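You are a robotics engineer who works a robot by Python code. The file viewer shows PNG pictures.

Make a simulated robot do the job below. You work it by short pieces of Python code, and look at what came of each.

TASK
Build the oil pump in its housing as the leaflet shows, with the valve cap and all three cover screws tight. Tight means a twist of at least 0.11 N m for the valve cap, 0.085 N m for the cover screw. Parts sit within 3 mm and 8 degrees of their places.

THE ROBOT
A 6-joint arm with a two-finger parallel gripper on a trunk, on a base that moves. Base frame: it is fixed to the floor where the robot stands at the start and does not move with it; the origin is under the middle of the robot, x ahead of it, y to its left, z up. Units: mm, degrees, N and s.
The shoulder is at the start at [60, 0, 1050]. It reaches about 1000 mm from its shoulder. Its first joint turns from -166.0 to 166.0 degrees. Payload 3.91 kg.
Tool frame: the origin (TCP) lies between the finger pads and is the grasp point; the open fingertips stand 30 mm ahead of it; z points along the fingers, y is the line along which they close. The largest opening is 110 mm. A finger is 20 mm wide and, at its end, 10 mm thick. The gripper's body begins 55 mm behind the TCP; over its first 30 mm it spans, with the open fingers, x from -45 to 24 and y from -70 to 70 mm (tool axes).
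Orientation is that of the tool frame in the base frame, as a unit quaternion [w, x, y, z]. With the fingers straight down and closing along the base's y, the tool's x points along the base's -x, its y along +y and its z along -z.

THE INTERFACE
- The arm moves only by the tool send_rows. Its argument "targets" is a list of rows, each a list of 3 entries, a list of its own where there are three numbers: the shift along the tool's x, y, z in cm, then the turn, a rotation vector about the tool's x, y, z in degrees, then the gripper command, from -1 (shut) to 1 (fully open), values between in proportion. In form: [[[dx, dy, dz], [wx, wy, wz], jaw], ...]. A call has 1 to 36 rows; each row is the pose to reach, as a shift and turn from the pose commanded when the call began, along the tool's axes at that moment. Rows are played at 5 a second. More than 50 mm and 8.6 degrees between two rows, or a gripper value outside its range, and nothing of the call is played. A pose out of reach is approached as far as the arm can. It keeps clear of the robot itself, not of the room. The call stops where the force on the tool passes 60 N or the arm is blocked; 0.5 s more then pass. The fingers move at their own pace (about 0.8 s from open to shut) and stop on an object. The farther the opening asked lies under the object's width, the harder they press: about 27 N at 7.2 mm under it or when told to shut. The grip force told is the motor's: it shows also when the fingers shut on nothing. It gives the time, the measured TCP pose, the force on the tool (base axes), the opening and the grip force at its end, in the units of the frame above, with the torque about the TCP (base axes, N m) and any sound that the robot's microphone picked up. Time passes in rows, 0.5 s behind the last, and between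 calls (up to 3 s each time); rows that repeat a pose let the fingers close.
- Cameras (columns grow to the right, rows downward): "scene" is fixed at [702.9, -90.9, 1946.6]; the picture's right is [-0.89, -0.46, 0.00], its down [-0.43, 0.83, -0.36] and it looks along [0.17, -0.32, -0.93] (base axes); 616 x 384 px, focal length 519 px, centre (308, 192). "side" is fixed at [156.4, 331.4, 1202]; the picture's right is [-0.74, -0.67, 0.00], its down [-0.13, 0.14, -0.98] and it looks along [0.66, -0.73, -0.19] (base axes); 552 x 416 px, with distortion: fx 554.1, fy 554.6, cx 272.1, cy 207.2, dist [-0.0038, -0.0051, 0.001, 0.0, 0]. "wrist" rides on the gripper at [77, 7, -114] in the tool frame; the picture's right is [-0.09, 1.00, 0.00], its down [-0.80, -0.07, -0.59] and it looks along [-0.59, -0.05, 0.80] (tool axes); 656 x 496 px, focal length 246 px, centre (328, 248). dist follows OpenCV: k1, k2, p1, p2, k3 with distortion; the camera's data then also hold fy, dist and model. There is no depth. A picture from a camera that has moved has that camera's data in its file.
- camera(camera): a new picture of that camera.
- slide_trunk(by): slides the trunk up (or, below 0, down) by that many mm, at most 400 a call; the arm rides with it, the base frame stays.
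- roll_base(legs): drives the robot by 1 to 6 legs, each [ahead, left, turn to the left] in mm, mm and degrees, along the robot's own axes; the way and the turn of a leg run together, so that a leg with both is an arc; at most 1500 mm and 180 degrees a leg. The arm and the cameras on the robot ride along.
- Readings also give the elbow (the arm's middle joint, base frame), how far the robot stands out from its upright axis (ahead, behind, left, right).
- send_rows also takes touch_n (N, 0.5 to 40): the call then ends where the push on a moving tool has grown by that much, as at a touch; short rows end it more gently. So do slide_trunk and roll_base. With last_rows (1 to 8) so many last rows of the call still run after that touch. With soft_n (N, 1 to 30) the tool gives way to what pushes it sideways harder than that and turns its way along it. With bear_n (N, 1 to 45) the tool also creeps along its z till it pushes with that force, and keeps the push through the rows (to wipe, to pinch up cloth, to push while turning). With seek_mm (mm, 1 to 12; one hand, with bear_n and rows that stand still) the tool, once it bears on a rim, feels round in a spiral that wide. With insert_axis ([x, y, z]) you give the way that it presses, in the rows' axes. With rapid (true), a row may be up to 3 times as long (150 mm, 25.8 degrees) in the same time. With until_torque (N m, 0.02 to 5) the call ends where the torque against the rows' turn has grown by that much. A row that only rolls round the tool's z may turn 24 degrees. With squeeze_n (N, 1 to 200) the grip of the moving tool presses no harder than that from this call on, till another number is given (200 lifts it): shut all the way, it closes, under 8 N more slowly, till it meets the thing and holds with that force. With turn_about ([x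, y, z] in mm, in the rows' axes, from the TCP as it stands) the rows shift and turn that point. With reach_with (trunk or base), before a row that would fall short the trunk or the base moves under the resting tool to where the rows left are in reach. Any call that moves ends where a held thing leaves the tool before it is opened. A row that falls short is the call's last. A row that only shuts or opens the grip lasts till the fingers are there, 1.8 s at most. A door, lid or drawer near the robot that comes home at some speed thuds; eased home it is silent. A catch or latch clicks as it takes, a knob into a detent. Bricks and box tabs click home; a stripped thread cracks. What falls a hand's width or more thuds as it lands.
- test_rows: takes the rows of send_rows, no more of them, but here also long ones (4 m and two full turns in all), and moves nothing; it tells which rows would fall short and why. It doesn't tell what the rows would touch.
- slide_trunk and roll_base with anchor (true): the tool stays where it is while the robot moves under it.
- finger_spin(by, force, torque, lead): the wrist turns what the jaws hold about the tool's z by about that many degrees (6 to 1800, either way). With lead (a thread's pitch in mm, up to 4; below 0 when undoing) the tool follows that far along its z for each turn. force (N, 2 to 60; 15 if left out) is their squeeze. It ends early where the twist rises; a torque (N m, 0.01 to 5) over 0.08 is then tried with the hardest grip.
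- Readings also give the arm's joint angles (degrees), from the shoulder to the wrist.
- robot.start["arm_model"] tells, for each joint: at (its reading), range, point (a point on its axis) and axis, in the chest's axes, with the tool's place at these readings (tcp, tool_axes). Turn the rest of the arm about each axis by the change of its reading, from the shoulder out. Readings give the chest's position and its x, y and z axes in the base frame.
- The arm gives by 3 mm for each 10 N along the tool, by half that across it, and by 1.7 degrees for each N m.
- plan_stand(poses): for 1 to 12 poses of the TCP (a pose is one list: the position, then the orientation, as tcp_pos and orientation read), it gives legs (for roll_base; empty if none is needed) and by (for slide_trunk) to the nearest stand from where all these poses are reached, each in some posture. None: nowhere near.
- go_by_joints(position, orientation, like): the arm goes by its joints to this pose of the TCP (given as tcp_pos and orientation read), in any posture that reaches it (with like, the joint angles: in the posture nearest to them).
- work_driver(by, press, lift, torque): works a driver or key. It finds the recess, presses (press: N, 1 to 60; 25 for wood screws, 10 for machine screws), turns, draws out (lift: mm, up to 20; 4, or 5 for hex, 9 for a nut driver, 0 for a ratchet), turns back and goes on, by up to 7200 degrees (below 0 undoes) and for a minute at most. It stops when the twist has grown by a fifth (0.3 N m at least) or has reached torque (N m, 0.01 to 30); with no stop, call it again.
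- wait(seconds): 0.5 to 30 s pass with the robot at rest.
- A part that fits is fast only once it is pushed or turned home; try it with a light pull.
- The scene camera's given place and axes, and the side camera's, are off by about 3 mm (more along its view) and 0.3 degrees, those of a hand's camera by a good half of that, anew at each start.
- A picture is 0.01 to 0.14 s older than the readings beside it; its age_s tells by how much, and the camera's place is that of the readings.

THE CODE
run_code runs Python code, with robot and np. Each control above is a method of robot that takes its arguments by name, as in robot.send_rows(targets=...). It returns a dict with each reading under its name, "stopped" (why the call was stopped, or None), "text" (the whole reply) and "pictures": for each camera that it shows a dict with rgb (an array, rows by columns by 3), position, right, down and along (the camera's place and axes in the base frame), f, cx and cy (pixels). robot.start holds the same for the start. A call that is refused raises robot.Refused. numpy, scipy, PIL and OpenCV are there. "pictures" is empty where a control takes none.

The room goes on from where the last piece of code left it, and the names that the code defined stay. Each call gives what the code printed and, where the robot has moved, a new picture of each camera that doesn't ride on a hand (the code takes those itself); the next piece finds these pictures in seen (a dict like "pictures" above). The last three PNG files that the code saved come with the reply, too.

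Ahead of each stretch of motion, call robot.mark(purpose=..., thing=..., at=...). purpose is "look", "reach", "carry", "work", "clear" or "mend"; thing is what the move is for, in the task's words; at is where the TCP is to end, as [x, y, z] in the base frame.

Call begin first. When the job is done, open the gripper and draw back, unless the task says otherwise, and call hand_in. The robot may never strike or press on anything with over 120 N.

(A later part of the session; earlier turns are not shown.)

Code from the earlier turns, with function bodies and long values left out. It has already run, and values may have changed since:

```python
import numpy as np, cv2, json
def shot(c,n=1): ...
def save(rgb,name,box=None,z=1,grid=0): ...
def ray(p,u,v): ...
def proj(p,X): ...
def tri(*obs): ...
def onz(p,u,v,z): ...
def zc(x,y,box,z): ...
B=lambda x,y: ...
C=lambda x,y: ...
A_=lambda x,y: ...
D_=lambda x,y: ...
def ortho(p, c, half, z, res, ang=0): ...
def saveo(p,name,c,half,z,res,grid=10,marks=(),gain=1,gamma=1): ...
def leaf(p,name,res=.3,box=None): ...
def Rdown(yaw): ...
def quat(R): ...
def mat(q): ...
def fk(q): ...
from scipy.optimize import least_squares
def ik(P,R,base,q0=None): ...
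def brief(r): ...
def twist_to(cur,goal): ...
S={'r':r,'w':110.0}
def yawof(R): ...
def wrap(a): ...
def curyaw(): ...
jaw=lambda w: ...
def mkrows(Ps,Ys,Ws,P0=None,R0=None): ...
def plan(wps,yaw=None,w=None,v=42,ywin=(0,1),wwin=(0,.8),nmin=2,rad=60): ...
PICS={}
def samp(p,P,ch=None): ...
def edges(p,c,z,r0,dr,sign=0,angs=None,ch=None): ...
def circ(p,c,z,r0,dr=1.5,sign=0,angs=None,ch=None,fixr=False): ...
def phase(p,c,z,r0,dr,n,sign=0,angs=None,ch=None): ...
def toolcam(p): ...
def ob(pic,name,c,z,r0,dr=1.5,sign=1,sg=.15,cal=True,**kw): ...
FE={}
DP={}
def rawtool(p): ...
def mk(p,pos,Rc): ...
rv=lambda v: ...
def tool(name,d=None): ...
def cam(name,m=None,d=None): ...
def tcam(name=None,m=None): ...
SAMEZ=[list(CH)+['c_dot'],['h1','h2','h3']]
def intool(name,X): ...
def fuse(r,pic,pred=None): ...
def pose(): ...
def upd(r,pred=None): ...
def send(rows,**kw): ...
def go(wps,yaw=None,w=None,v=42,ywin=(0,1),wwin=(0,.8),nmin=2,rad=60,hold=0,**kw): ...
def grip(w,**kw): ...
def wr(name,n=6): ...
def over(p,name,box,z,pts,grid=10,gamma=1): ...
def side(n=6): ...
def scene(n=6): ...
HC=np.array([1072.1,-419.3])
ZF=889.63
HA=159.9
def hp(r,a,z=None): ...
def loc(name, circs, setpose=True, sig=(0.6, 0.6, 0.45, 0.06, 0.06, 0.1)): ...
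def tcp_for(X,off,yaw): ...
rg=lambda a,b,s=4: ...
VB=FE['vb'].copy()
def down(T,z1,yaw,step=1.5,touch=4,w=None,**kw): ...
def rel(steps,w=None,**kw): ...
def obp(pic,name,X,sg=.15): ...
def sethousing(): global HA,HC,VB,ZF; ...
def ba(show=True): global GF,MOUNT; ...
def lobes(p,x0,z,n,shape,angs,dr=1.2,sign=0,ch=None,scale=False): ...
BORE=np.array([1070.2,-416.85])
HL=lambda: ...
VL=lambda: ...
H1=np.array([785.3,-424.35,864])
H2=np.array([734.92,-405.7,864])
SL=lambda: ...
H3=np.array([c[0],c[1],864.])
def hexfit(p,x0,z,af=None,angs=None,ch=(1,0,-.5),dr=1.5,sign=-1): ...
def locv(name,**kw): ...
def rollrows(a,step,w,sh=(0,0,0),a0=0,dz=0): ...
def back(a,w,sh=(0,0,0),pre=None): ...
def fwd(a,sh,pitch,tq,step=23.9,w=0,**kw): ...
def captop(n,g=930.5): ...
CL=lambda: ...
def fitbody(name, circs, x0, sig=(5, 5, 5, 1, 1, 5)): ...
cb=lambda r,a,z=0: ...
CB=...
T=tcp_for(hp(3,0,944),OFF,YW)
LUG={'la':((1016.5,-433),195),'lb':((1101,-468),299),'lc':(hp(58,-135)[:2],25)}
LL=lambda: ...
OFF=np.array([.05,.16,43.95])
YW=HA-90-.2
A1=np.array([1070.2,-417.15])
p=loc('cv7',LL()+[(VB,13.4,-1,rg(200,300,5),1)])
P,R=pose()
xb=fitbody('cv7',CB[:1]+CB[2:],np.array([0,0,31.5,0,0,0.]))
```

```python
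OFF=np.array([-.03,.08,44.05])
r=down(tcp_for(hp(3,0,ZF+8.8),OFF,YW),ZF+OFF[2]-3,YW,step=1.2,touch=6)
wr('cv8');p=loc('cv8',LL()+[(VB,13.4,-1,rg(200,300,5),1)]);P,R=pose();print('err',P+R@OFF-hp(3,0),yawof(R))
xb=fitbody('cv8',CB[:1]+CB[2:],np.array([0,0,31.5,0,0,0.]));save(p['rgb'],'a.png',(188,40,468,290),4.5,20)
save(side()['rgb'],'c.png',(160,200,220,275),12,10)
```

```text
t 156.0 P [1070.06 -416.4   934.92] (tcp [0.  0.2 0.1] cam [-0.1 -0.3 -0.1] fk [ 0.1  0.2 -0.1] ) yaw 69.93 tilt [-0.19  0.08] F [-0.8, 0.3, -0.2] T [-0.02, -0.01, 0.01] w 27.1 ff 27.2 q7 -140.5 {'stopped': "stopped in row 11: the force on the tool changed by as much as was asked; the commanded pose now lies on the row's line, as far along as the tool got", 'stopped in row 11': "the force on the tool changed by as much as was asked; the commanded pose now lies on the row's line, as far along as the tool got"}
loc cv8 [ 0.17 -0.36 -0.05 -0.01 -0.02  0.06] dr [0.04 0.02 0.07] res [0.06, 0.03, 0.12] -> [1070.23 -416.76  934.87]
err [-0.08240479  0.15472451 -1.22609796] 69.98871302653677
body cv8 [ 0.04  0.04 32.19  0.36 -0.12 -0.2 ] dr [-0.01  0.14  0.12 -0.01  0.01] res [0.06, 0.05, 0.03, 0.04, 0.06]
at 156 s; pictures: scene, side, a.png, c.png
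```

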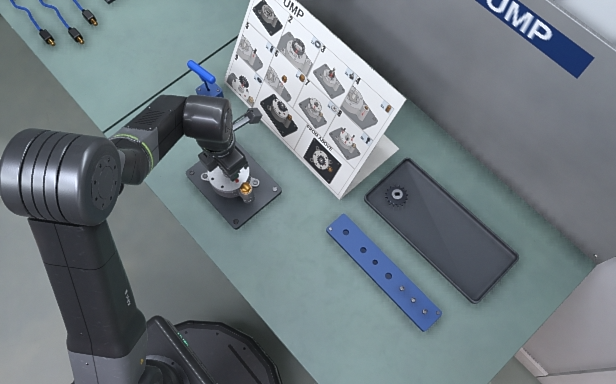

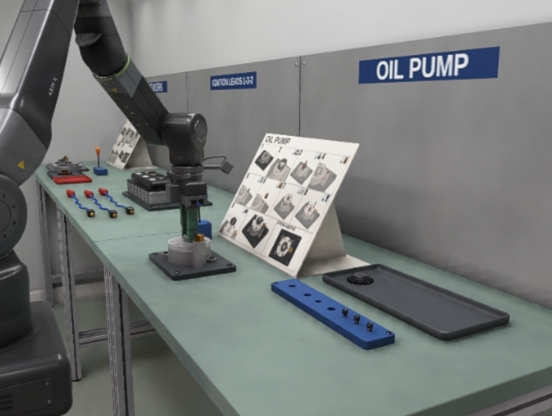

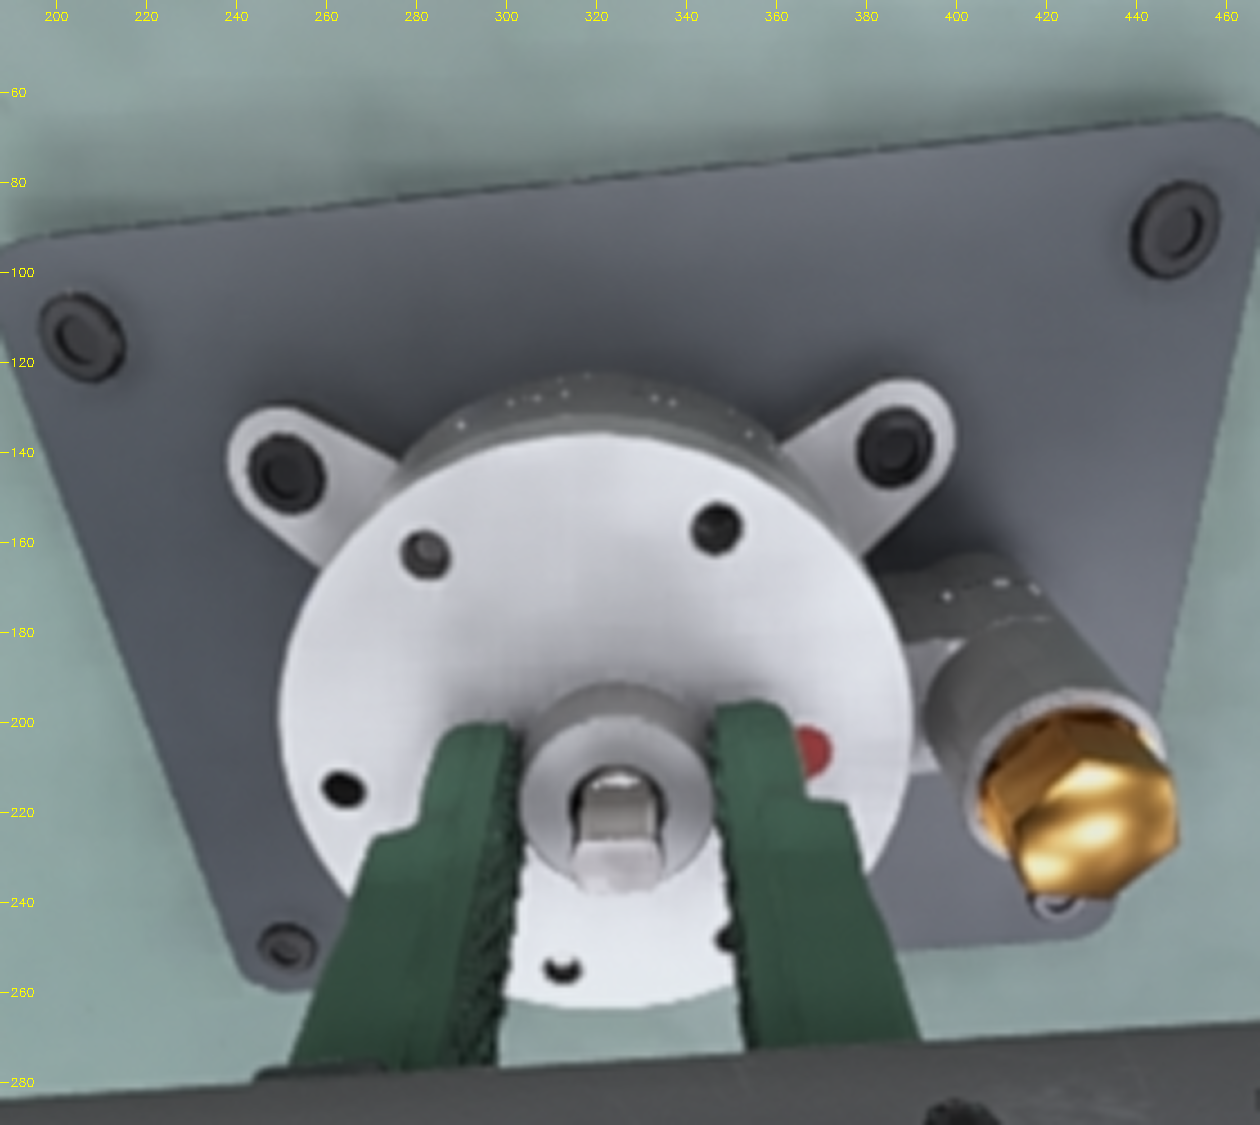

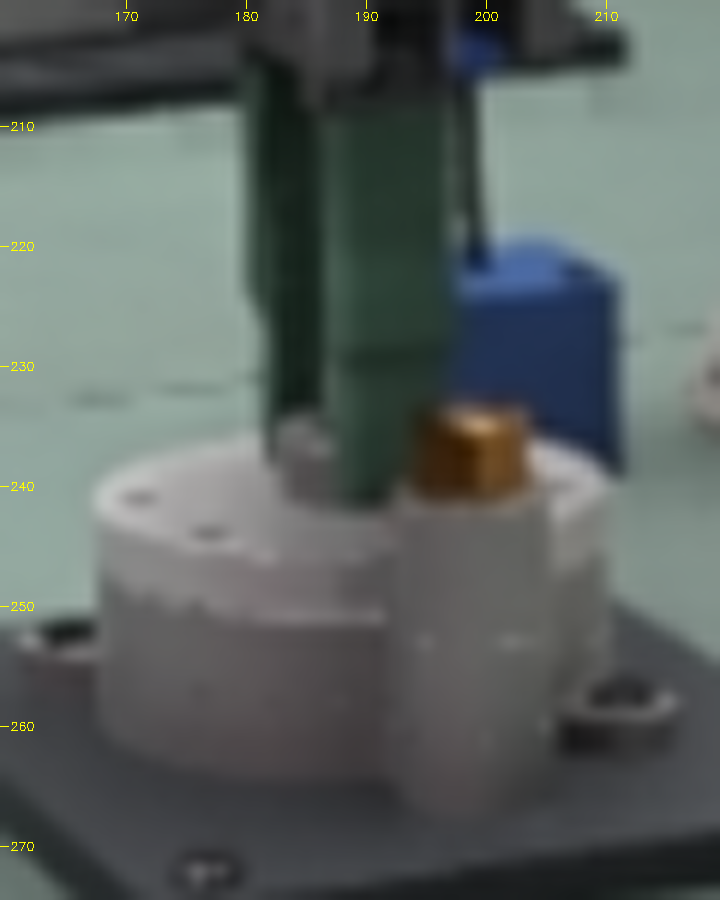

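```python
P,R=pose();robot.mark(purpose='clear',thing='cover',at=[float(P[0]),float(P[1]),985])
r=grip(36)
wr('cv9');p=loc('cv9',LL()+[(VB,13.4,-1,rg(200,300,5),1)])
xb=fitbody('cv9',CB[:1]+CB[2:4]+CB[5:],np.array([0,0,31.5,0,0,0.]));P,R=pose();print('cover',P+R@xb[:3],hp(3,0),yawof(R)-xb[5]+90)
SCR=[np.array([627.8,-365.9,876]),np.array([598.15,-355.2,876]),np.array([568.45,-344.1,876])]
YW=30;X=SCR[0];robot.mark(purpose='reach',thing='cover screw',at=[float(X[0]),float(X[1]),898.5])
r=go([(P[0],P[1],1000),(X[0],X[1],975),(X[0],X[1],918)],yaw=YW,w=26,ywin=(.12,.9),wwin=(.15,.6),rad=35,hold=1)
p=wr('s1a');save(p['rgb'],'a.png',(168,100,488,290),4,20)
save(np.hstack([saveo(p,None,X,(12,12),z,.05,5,marks=[(*X[:2],r_)],gamma=.7) for z,r_ in ((876,4.5),(864,3.3))]),'b.png')
q=dict(cam('SD'));over(q,'c.png',(335,300,380,337),22,[X_+[0,0,z] for X_ in SCR for z in (0,-6,-12)])
```

```text
t 157.0 P [1070.11 -416.64  934.64] (tcp [-0.   0.  -0.3] cam [-0.3  0.3 -0.1] fk [-0.4  1.1 -0.2] ) yaw 69.97 tilt [-0.23  0.11] F [0.5, 0.3, -0.2] T [-0.04, 0.0, -0.01] w 36.1 ff 0.0 q7 -140.5 {'mean force': [0.16, -0.25, -0.15]}
loc cv9 [ 0.07  0.16 -0.4  -0.   -0.02  0.01] dr [0.07 0.02 0.03] res [0.03, 0.04, 0.08] -> [1070.18 -416.48  934.24]
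body cv9 [ 0.4  -0.25 31.77  0.51 -0.07 -0.18] dr [-0.    0.17  0.14 -0.01] res [0.1, 0.03, 0.04, 0.06]
cover [1070.15805819 -416.87515204  902.46801643] [1070.11615114 -416.80759327  892.04592302] 160.15808473117318
t 161.4 P [ 627.87 -364.81  919.  ] (tcp [-0.6  0.4 -0.1] cam [ 0.7 -0.5  0.2] fk [ 0.2 -0.7  1. ] ) yaw 30.16 tilt [-0.23 -0.03] F [-0.1, -0.3, 0.1] T [0.01, -0.02, 0.05] w 26.1 ff 0.0 q7 -152.3 {}
at 161 s; pictures: scene, side, a.png, b.png, c.png
```

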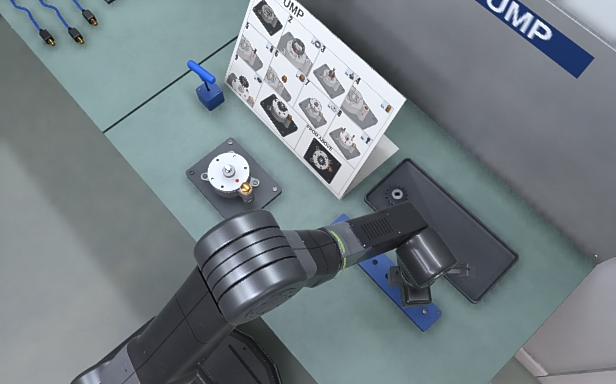

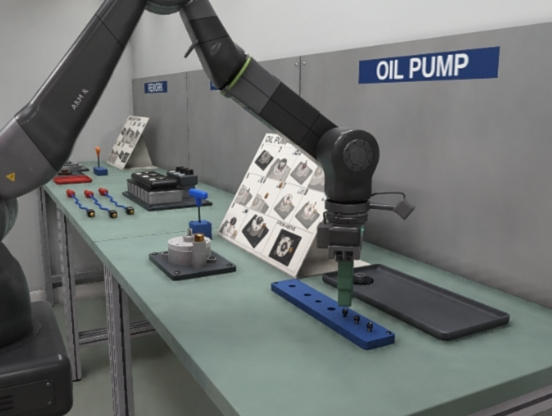

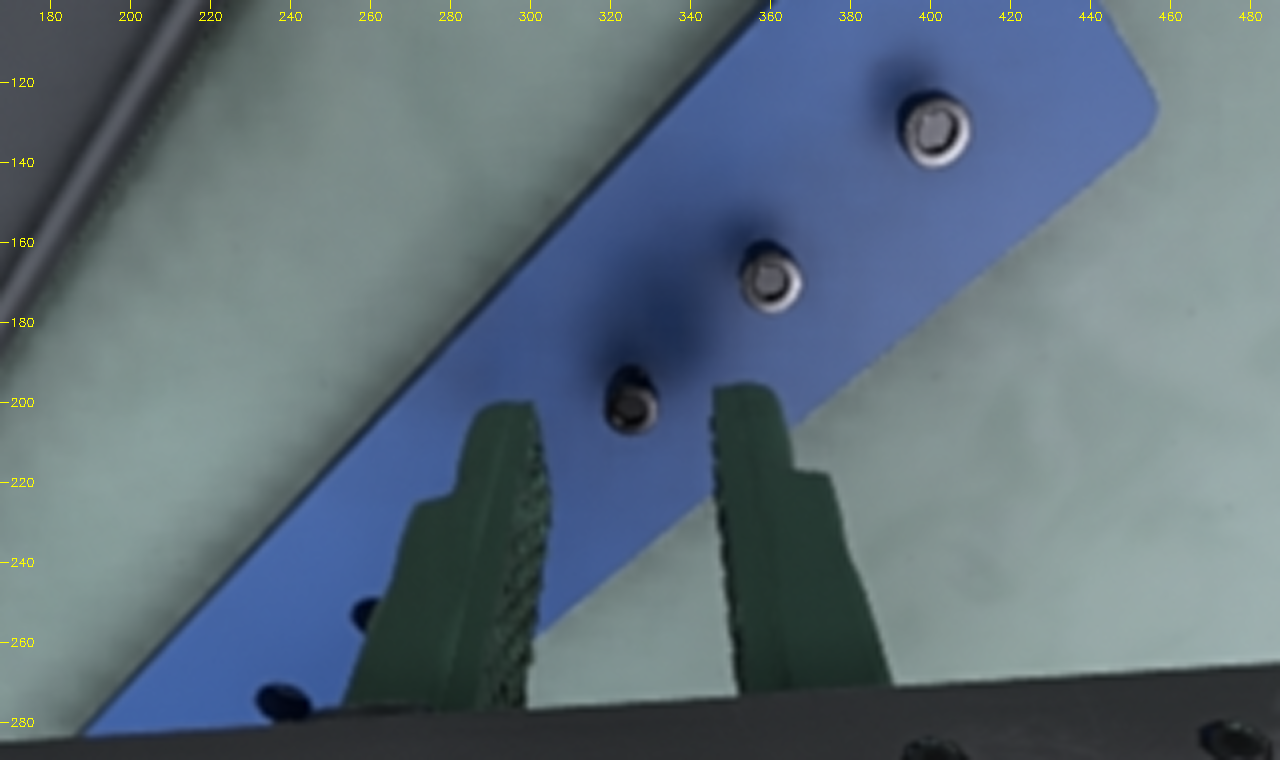

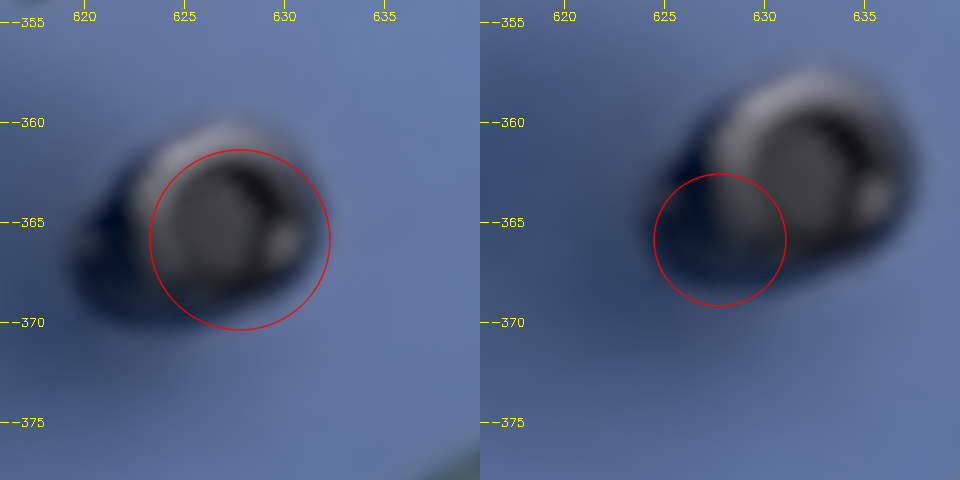

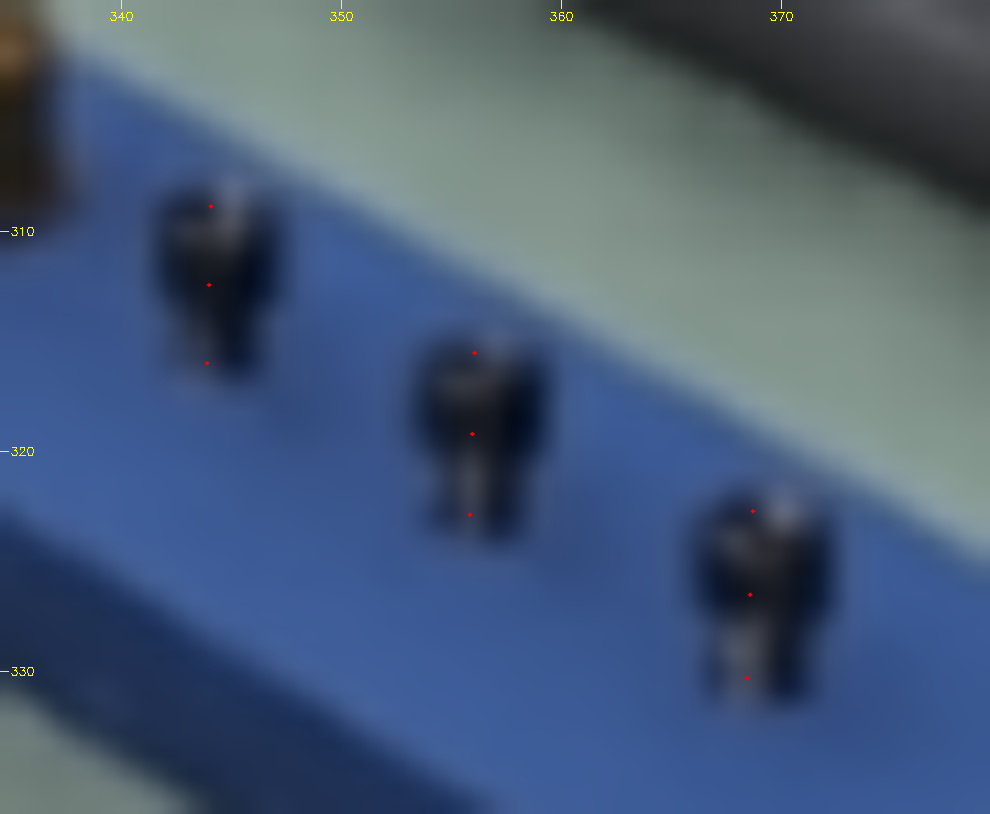

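```python
NB=(1,0,-1)
for i,X in enumerate(SCR):
    ob('cp1','s%d'%i,X,875.5,4.7,1.3,-1,ch=NB,sg=.15);ob('s1a','s%d'%i,X+[-.5,1,0],875.5,4.7,1.3,-1,ch=NB,sg=.15,angs=rg(-60,150,5),fixr=True)
for n,an in [('cp1',rg(160,300,8)),('sp3',rg(0,360,8)),('s1a',rg(0,360,8))]: ob(n,'sph',H3,864,5.6,1.8,1,ch=(0,0,1),angs=an,fixr=True,sg=.15)
for n in('sp1','sp2','sp3'): ob(n,'irh',H1,864,6.78,1.5,1,ch=(0,0,1),sg=.1);ob(n,'plh',H2,864,6.7,1.5,1,ch=(0,0,1),sg=.1)
SAMEZ+=[['s0','s1','s2'],['irh','plh','sph']];ba(False);sethousing()
for k in('s0','s1','s2','sph','plh','irh'):print(k,FE[k].round(2))
print(DP['s1a'].round(2));S['pose']=tool('s1a');X=FE['s0']
r=go([(X[0],X[1],908),(X[0],X[1],897.8)],yaw=YW,w=16,v=8,wwin=(0,.6),hold=1)
p=wr('s1b');t=tcam('s1b');zt=pose()[0][2]-X[2];print(zt,circ(t,(0,0),zt,4.7,1.5,-1,ch=NB,angs=rg(80,281,5)))
save(np.hstack([saveo(t,None,(2,0),(14,12),z,.05,5,marks=[(0,0,r_)],gamma=.7) for z,r_ in ((zt,4.7),(zt+X[2]-864,3.3))]),'b.png')
```

```text
cp1 s0 [ 627.74 -365.97    4.95    0.08]
s1a s0 [ 627.31 -364.63    4.7     0.05]
cp1 s1 [ 598.15 -355.08    4.96    0.1 ]
s1a s1 [ 597.56 -353.4     4.7     0.  ]
cp1 s2 [ 568.33 -344.22    4.88    0.06]
s1a s2 [ 567.67 -342.41    4.7     0.05]
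cp1 sph [ 700.88 -393.04    5.6     0.04]
sp3 sph [ 701.29 -393.37    5.6     0.05]
s1a sph [ 700.78 -391.41    5.6     0.4 ]
sp1 irh [ 785.28 -424.36    6.79    0.04]
sp1 plh [ 734.98 -405.75    6.69    0.05]
sp2 irh [ 785.3  -424.34    6.79    0.05]
sp2 plh [ 734.97 -405.77    6.71    0.05]
sp3 irh [ 785.29 -424.34    6.79    0.  ]
sp3 plh [ 734.96 -405.75    6.71    0.05]
cost 63.0 mount [-0.4   2.31  0.75  0.15 -0.12 -0.05] [0.25 0.22 0.44 0.05 0.07 0.06] [ 9.51 29.93  0.96  0.17 -0.09]
housing [1072.98 -417.8 ] 892.04 [1014.   -396.16  916.85] 159.85
s0 [ 627.31 -365.77  874.73]
s1 [ 597.51 -354.65  874.74]
s2 [ 567.52 -343.65  874.75]
sph [ 700.76 -392.88  863.47]
plh [ 734.57 -405.4   863.47]
irh [ 785.14 -424.06  863.47]
[-0.17 -1.19 -0.38 -0.03  0.    0.01]
t 162.5 P [ 626.88 -366.26  897.54] (tcp [-0.2 -0.2 -0.2] cam [-0.7 -0.7 -0.2] fk [1.2 0.3 1.2] ) yaw 29.81 tilt [0.16 0.17] F [0.8, 0.9, -0.4] T [0.01, 0.01, -0.03] w 16.1 ff 0.0 q7 -152.1 {}
22.811073461101728 [0.17 0.14 4.71 0.05]
at 163 s; pictures: scene, side, b.png
```

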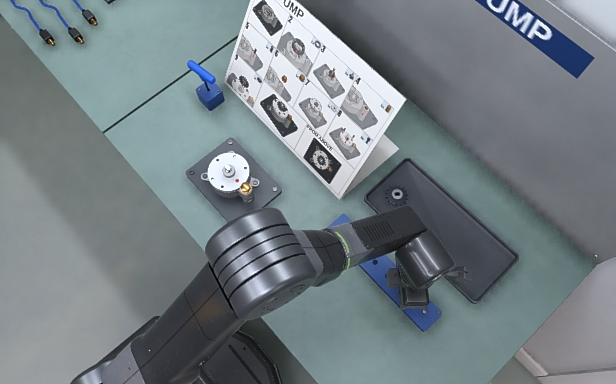

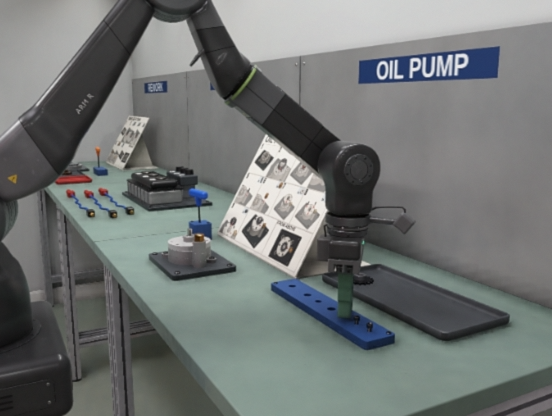

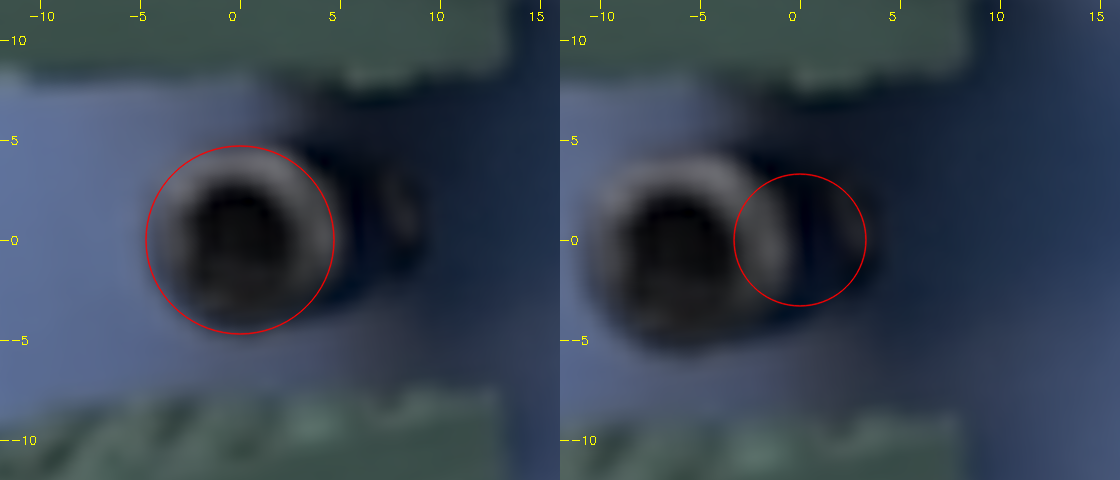

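```python
ZC=902.4
r=grip(0)
robot.mark(purpose='carry',thing='cover screw',at=[float(FE['h2'][0]),float(FE['h2'][1]),934])
P,R=pose();r=go(P+[0,0,26],v=9)
p=wr('s1c');t=tcam('s1c')
save(np.hstack([saveo(t,None,(2,0),(14,12),z,.05,5,marks=[(0,0,r_)],gamma=.7) for z,r_ in ((zt,4.7),(zt+21,2.8))]),'b.png')
P,R=pose();over(side(),'c.png',(320,270,370,325),16,[P+R@np.array([0,0,z]) for z in (30,35,40,45)])
```

```text
t 163.3 P [ 626.83 -366.13  897.69] (tcp [-0.   0.  -0.2] cam [-0.1  0.3  0.6] fk [1.6 0.7 1.5] ) yaw 29.75 tilt [0.03 0.16] F [0.6, 0.1, 0.1] T [0.02, 0.02, 0.01] w 8.7 ff 27.1 q7 -151.9 {'mean force': [0.1, 0.18, -0.06]}
t 164.8 P [ 627.18 -365.51  924.  ] (tcp [0.9 0.4 0.1] cam [-0.5  0.7  0.5] fk [1.3 0.3 1. ] ) yaw 29.70 tilt [ 0.11 -0.19] F [-0.2, 0.2, -0.3] T [-0.01, 0.0, -0.02] w 8.7 ff 26.7 q7 -152.4 {}
at 165 s; pictures: scene, side, b.png, c.png
```

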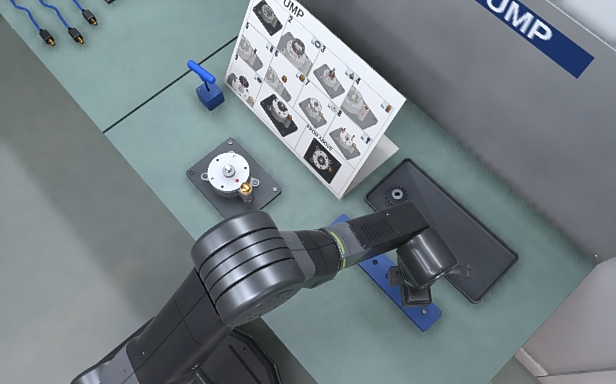

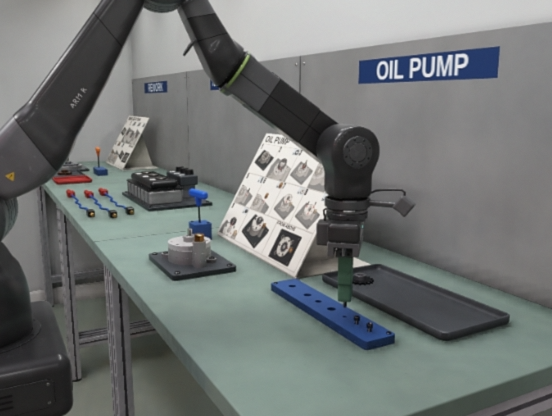

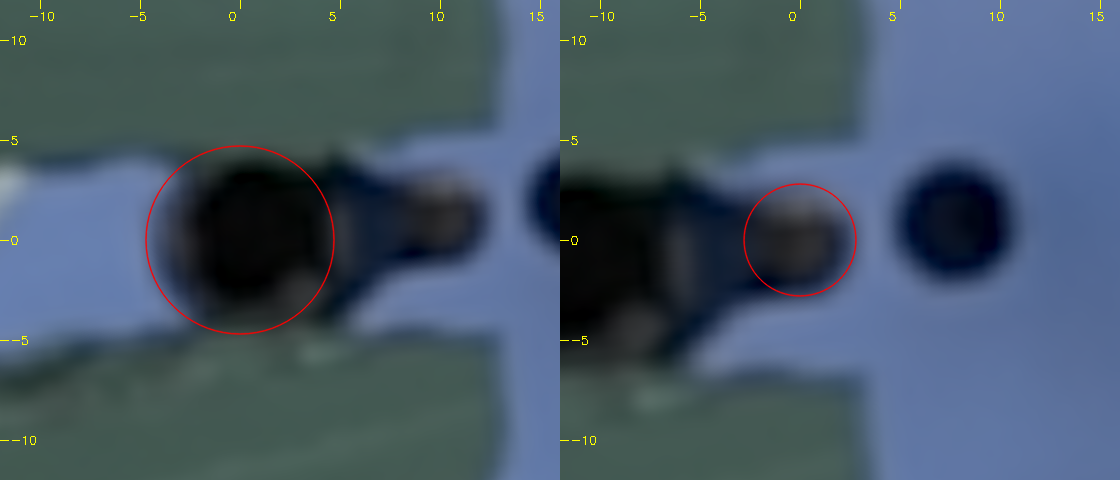

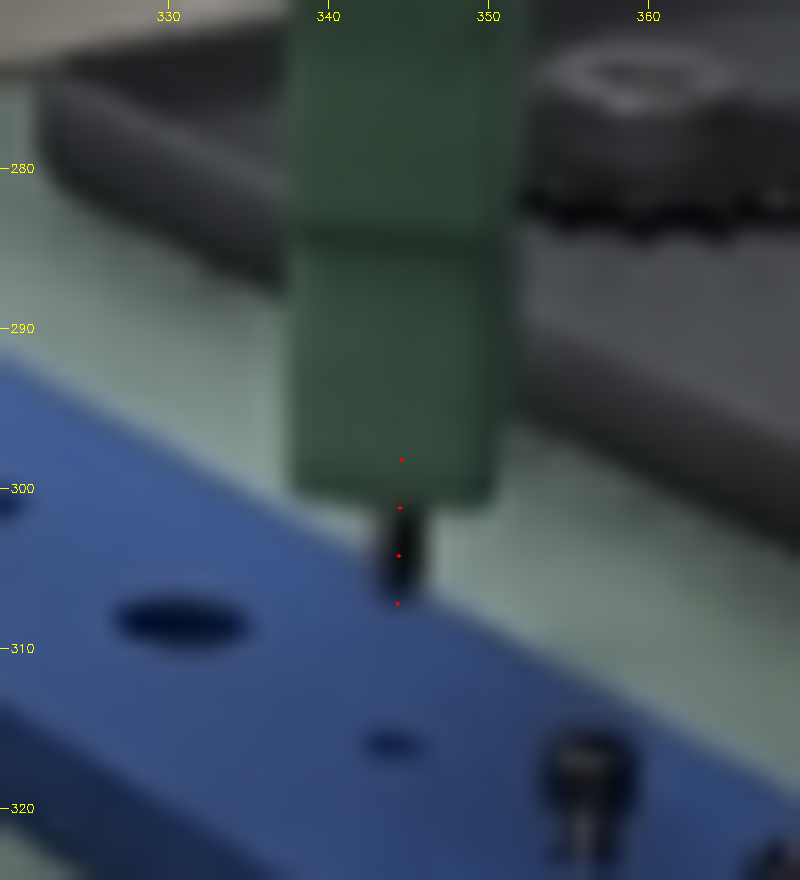

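```python
def visfn(name):
    q=cam(name);w=PICS[name]['r']['grip_width'];t=tcam();C0=q['position']
    def blocked(X,c,r,z0,z1):
        for z in np.linspace(max(z0,X[2]+.3),z1,8):
            if z1>X[2]+.3:
                Y=X+(C0-X)*(z-X[2])/(C0[2]-X[2])
                if np.hypot(*(Y[:2]-c[:2]))<r: return True
        return False
    def vis(X,m=1.5):
        u,v=proj(q,X)
        if not(4<u<652 and 4<v<264): return False
        x=onz(t,u,v,30)
        if x[0]<12 and abs(x[1])<w/2+13+max(0,2-x[0])*.55: return False
        return not(blocked(X,hp(3,0),14+m,ZC,ZC+12) or blocked(X,hp(3,0),6+m,ZC,930) or blocked(X,VB,13.4+m,880,929.5) or (X[2]<880 and blocked(X,HC,46+m,870,ZC)))
    return vis
FILLED=[]
def locc(name,**kw):
    vis=visfn(name)
    def arc(c,r,angs): return [a for a in angs if vis(c+[r*np.cos(np.radians(a)),r*np.sin(np.radians(a)),0])]
    cs=[(hp(0,0,ZC),45.9,-1,arc(hp(0,0,ZC),45.9,rg(-150,-75,3)+rg(-45,12,3)+rg(40,140,3)),0)]
    cs+=[(FE[k],9,-1,arc(FE[k],9,rg(LUG[k][1]-75,LUG[k][1]+76,6)),0) for k in LUG]
    cs+=[(hp(37.9,a+.2,ZC),3.1,1,arc(hp(37.9,a+.2,ZC),3.1,rg(0,360,15)),1) for a in(60,120,180,-105,-60) if a not in FILLED]
    return loc(name,[c for c in cs if len(c[3])>8],**kw)
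def carry_screw(a,YW,OFF,n):
    P,R=pose();T=tcp_for(hp(37.9,a,ZC+10),OFF,YW)
    go([(P[0]+20,P[1],998),(T[0],T[1],998),T],yaw=YW,ywin=(.05,.85),rad=28,v=42,hold=1)
    wr(n);p=locc(n);P,R=pose();print('err',P+R@OFF-hp(37.9,a,ZC));return p
OFF=np.array([0,-.15,43.8]);YW=92;AH=180
p=carry_screw(AH,YW,OFF,'s1d')
save(p['rgb'],'a.png',(258,80,478,270),5,20)
saveo(p,'b.png',HC,(55,50),ZC,.12,10,marks=[(*HC,45.9)]+[(*hp(37.9,a)[:2],3.1) for a in(60,120,180,-105,-60)])
t=tcam('s1d');print('tip',circ(t,(0,0),43.8,2.5,1.2,1,angs=rg(-90,91,6),fixr=True))
save(np.hstack([saveo(t,None,(2,0),(14,12),z,.05,5,marks=[(0,0,r_)],gamma=.7) for z,r_ in ((zt,4.7),(zt+21,2.5))]),'c.png')
```

```text
t 169.3 P [1109.08 -430.77  955.98] (tcp [ 0.   1.4 -0.1] cam [-0.  -1.8  0.1] fk [ 0.1 -0.1  0.6] ) yaw 92.03 tilt [-0.05  0.03] F [0.2, 0.1, 0.3] T [0.0, 0.01, 0.0] w 8.7 ff 27.2 q7 -159.1 {}
loc s1d [-0.05  1.09  0.12 -0.12 -0.   -0.07] dr [-0.   -0.    0.   -0.01  0.18 -0.02 -0.07] res [0.1, 0.1, 0.05, 0.05, 0.13, 0.02, 0.03] -> [1109.04 -429.68  956.09]
err [0.59226181 1.1269541  9.89324202]
tip [ 0.   -0.23  2.5   0.09]
at 169 s; pictures: scene, side, a.png, b.png, c.png
```

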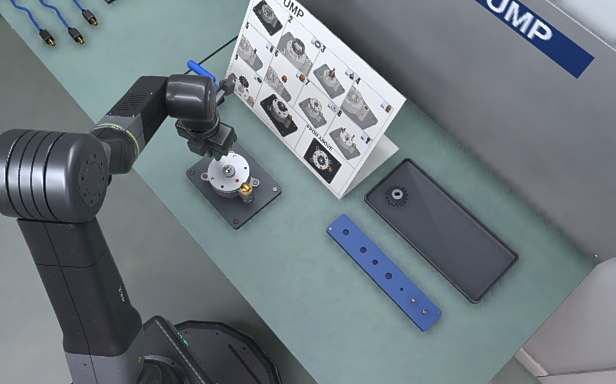

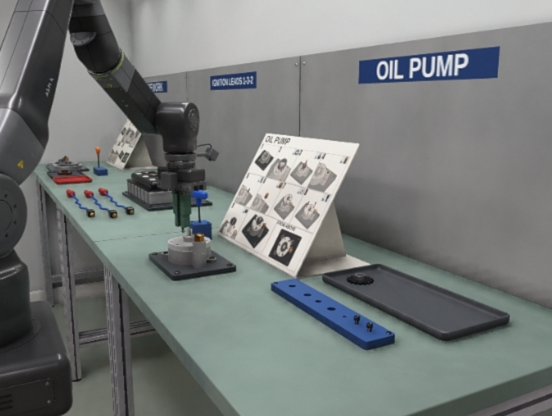

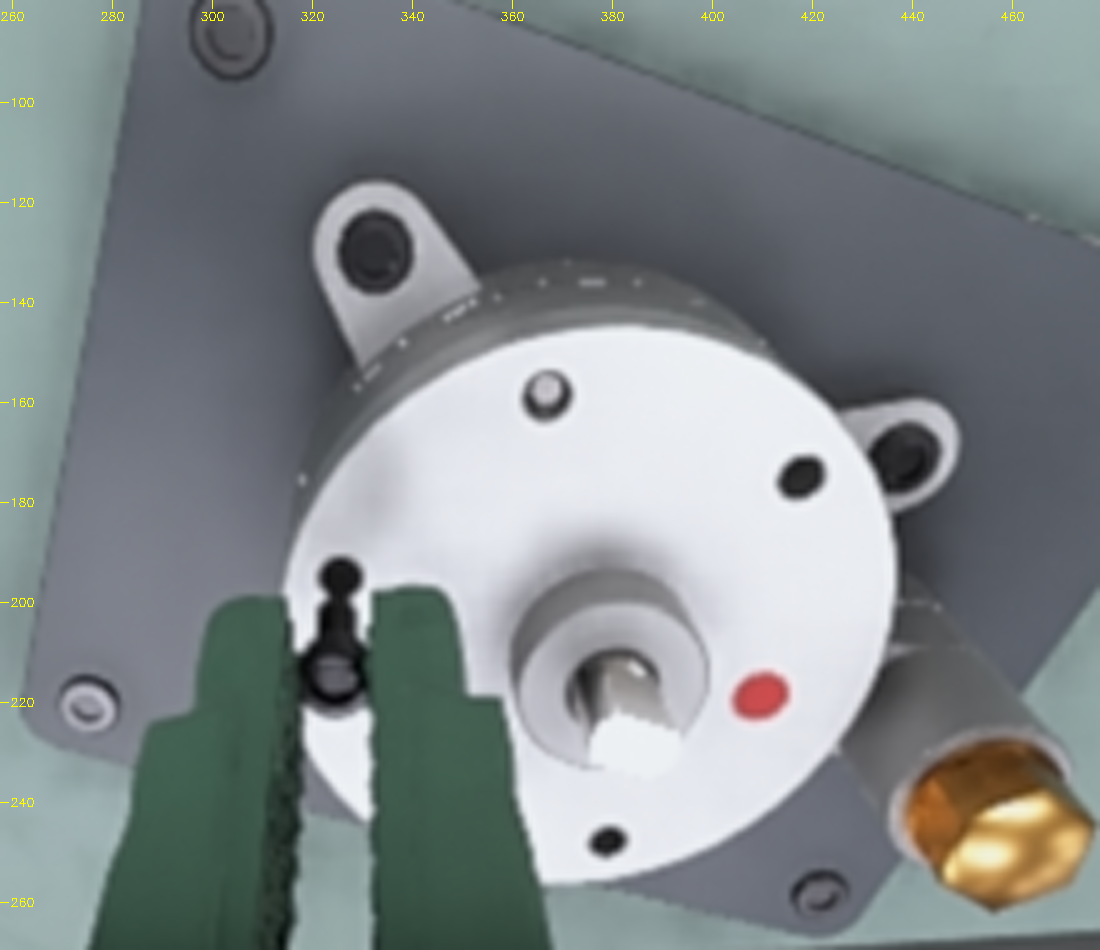

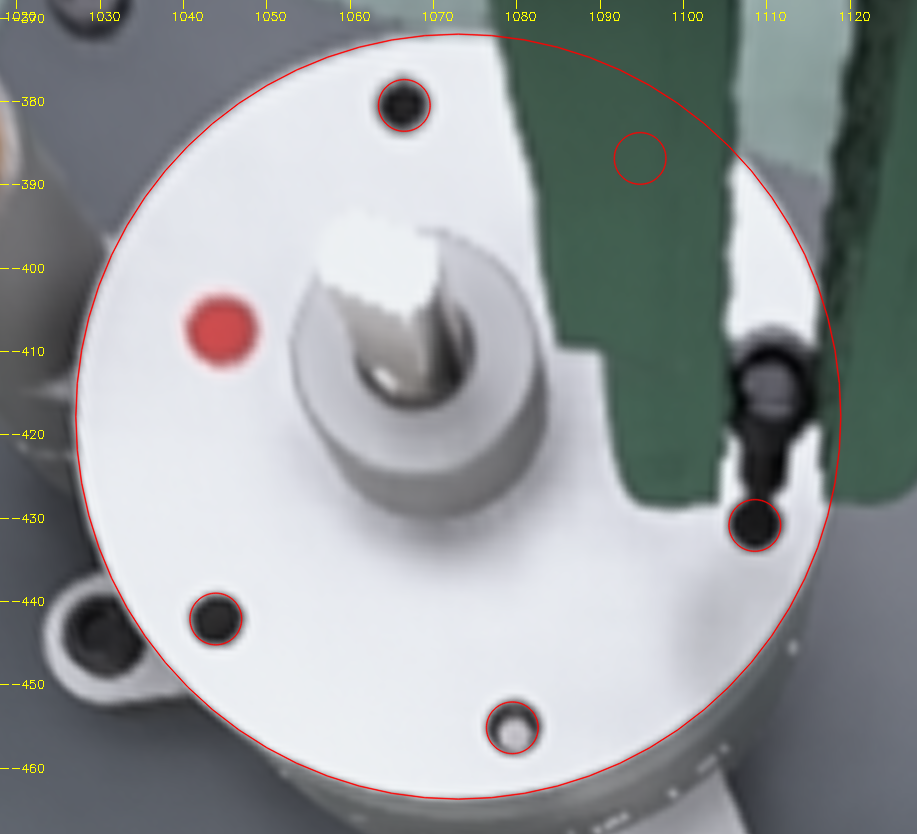

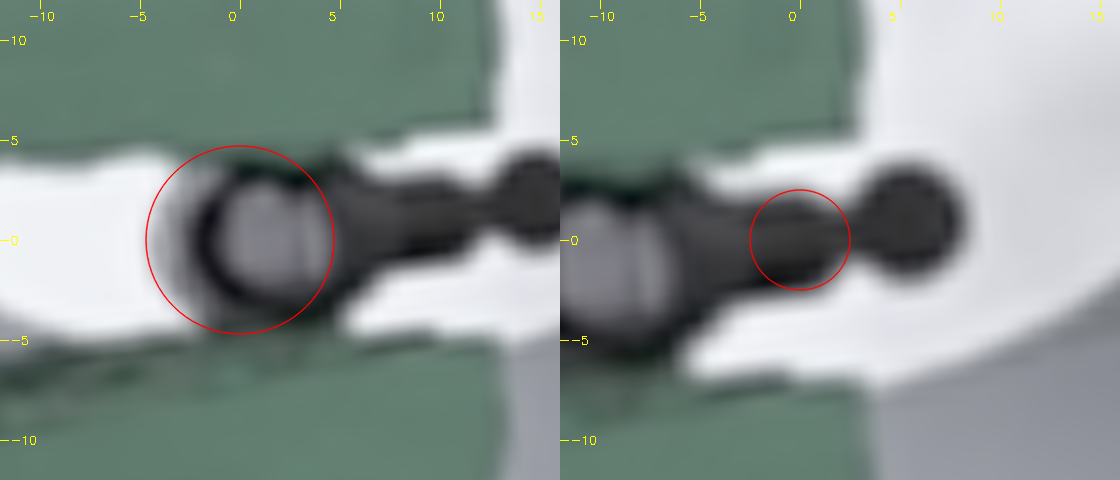

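```python
def insert_screw(a,YW,OFF,n):
    H=hp(37.9,a+.1,ZC)
    go(tcp_for(H+[0,0,2.5],OFF,YW),yaw=YW,v=4,hold=1)
    wr(n+'e');p=locc(n+'e');P,R=pose();print('err',P+R@OFF-H)
    r=down(tcp_for(H+[0,0,1.5],OFF,YW),ZC+30.2,YW,step=1.3,touch=3)
    wr(n+'f');p=locc(n+'f');P,R=pose();print('err',P+R@OFF-H);return p
FILLED.append(AH);OFF=np.array([0,-.2,43.8])
p=insert_screw(AH,YW,OFF,'s1')
save(p['rgb'],'a.png',(278,160,378,250),9,20)
P,R=pose();over(side(),'c.png',(160,205,220,265),14,[P+R@np.array([0,0,z]) for z in (30,)])
```

```text
t 170.1 P [1108.31 -431.31  948.73] (tcp [ 0.5  0.1 -0.2] cam [-0.8 -1.4  0.4] fk [-0.7 -0.2 -1. ] ) yaw 92.00 tilt [-0.03  0.06] F [-0.4, 0.4, -0.5] T [0.05, 0.02, -0.01] w 8.7 ff 26.6 q7 -159.2 {}
loc s1e [ 0.06  0.19 -0.73 -0.12  0.02 -0.04] dr [-0.   -0.02  0.01  0.05  0.2 ] res [0.11, 0.08, 0.04, 0.05, 0.15] -> [1108.38 -431.12  948.01]
err [-0.04413876 -0.36026982  1.80611731]
t 173.1 P [1108.38 -430.03  937.07] (tcp [-0.8  0.4  0.4] cam [ 1.  -0.6 -0.6] fk [-0.3 -0.9 -1.5] ) yaw 92.01 tilt [-0.09  0.04] F [1.1, 0.4, -0.6] T [-0.02, 0.01, 0.01] w 8.7 ff 27.5 q7 -159.1 {'stopped': "stopped in row 12: the force on the tool changed by as much as was asked; the commanded pose now lies on the row's line, as far along as the tool got", 'stopped in row 12': "the force on the tool changed by as much as was asked; the commanded pose now lies on the row's line, as far along as the tool got"}
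loc s1f [ 0.2  -0.06 -1.32 -0.15  0.06 -0.03] dr [ 0.01 -0.04 -0.    0.08  0.2 ] res [0.11, 0.09, 0.06, 0.08, 0.1] -> [1108.58 -430.08  935.75]
err [  0.07731224   0.63706023 -10.45107243]
at 173 s; pictures: scene, side, a.png, c.png
```

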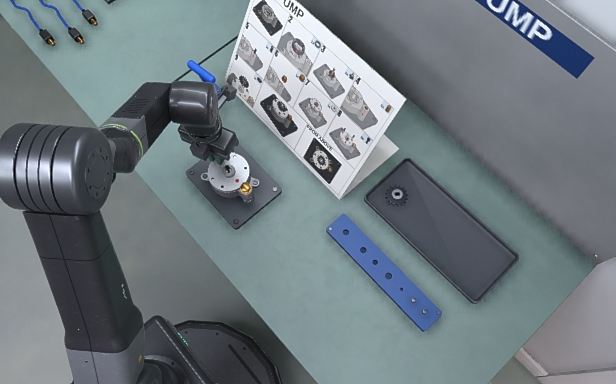

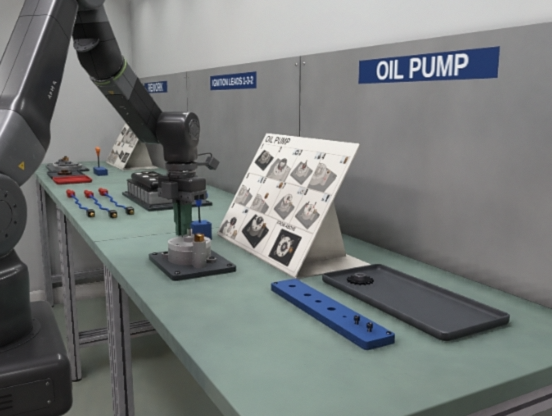

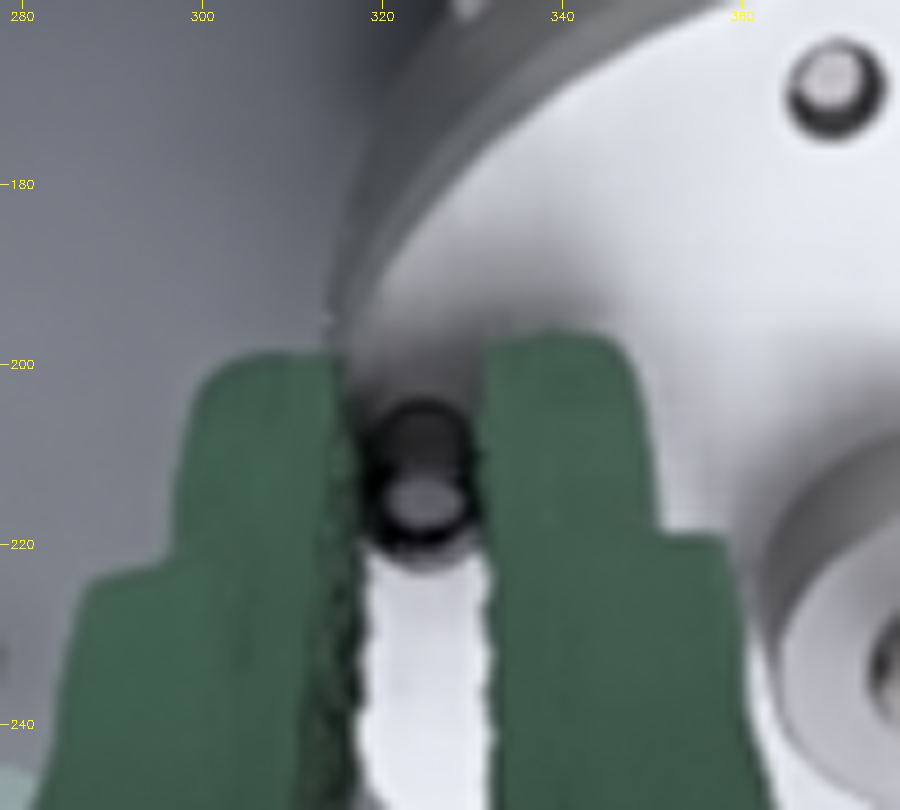

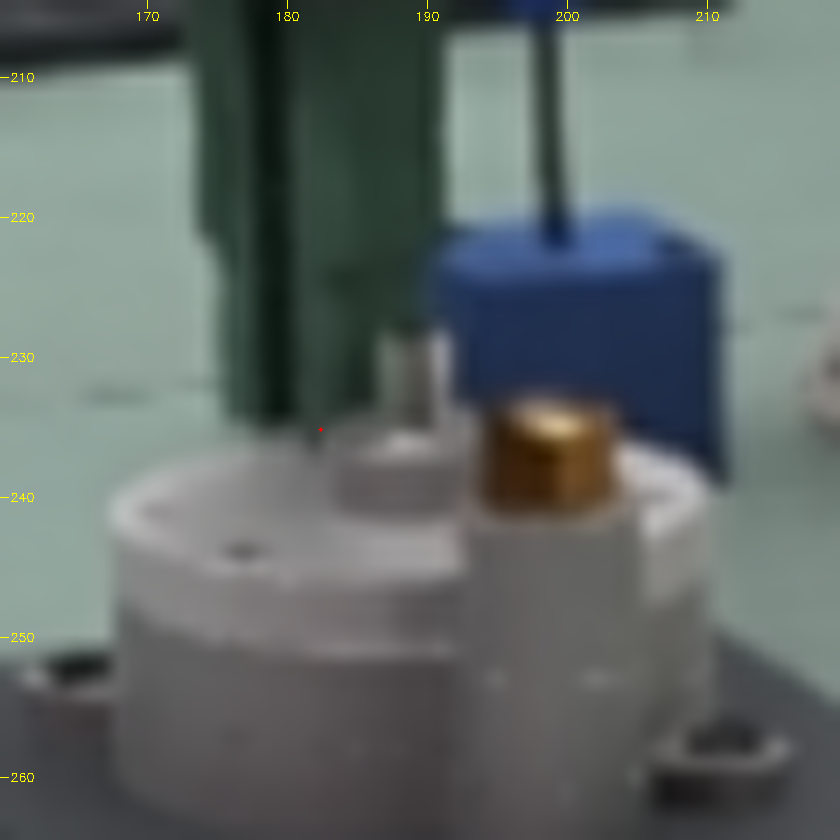

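```python
def start_screw(a,OFF,n):
    H=hp(37.9,a,ZC);P,R=pose();e=R.T@(H-P)-OFF;sh=(.7*e[0],.7*e[1],.3)
    robot.mark(purpose='work',thing='cover screw',at=[float(H[0]),float(H[1]),933.3])
    r=send([[[x/10 for x in sh],[0,0,0],-1]]+rollrows(165-S['r']['joint angles'][6],18,0,sh),bear_n=3,until_torque=.09)
    wr(n+'g');p=locc(n+'g');P,R=pose();print('err',P+R@OFF-H)
    return p
p=start_screw(AH,OFF,'s1')
save(p['rgb'],'a.png',(278,160,378,250),9,20)
if S['r']['stopped'] is None:
    d=(0,0,-2.8);r=rel([(0,0,-1.6),d,d,d,d])
    wr('s1h');p=locc('s1h');save(p['rgb'],'b.png',(278,160,378,250),9,20)
```

```text
t 177.6 P [1108.19 -432.14  934.72] (tcp [0.  0.2 0.1] cam [-0.  -0.3 -0.1] fk [-0.6  1.   0.6] ) yaw -232.15 tilt [0.23 0.47] F [1.7, 1.2, 3.8] T [0.02, -0.07, -0.01] w 8.6 ff 26.9 q7 164.3 {}
loc s1g [-0.26  1.73 -0.01 -0.03  0.05  0.08] dr [ 0.02 -0.08 -0.02  0.01 -0.13  0.11] res [0.12, 0.11, 0.1, 0.09, 0.12, 0.05] -> [1107.94 -430.41  934.71]
err [ -0.3237787    0.91076625 -11.48372499]
t 178.6 P [1108.18 -431.87  935.66] (tcp [ 0.  -0.  -0.8] cam [-0.  0.  1.] fk [-0.4  0.8 -0.8] ) yaw -232.20 tilt [0.21 0.59] F [3.3, 0.7, -2.2] T [0.04, -0.09, 0.0] w 8.5 ff 26.7 q7 164.4 {'mean force': [2.99, 1.16, -2.68]}
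loc s1h [-0.24  1.4  -0.89 -0.04  0.03  0.03] dr [ 0.02 -0.05 -0.01  0.01 -0.13  0.11] res [0.13, 0.1, 0.14, 0.06, 0.12, 0.06] -> [1107.94 -430.47  934.77]
at 179 s; pictures: scene, side, a.png, b.png
```

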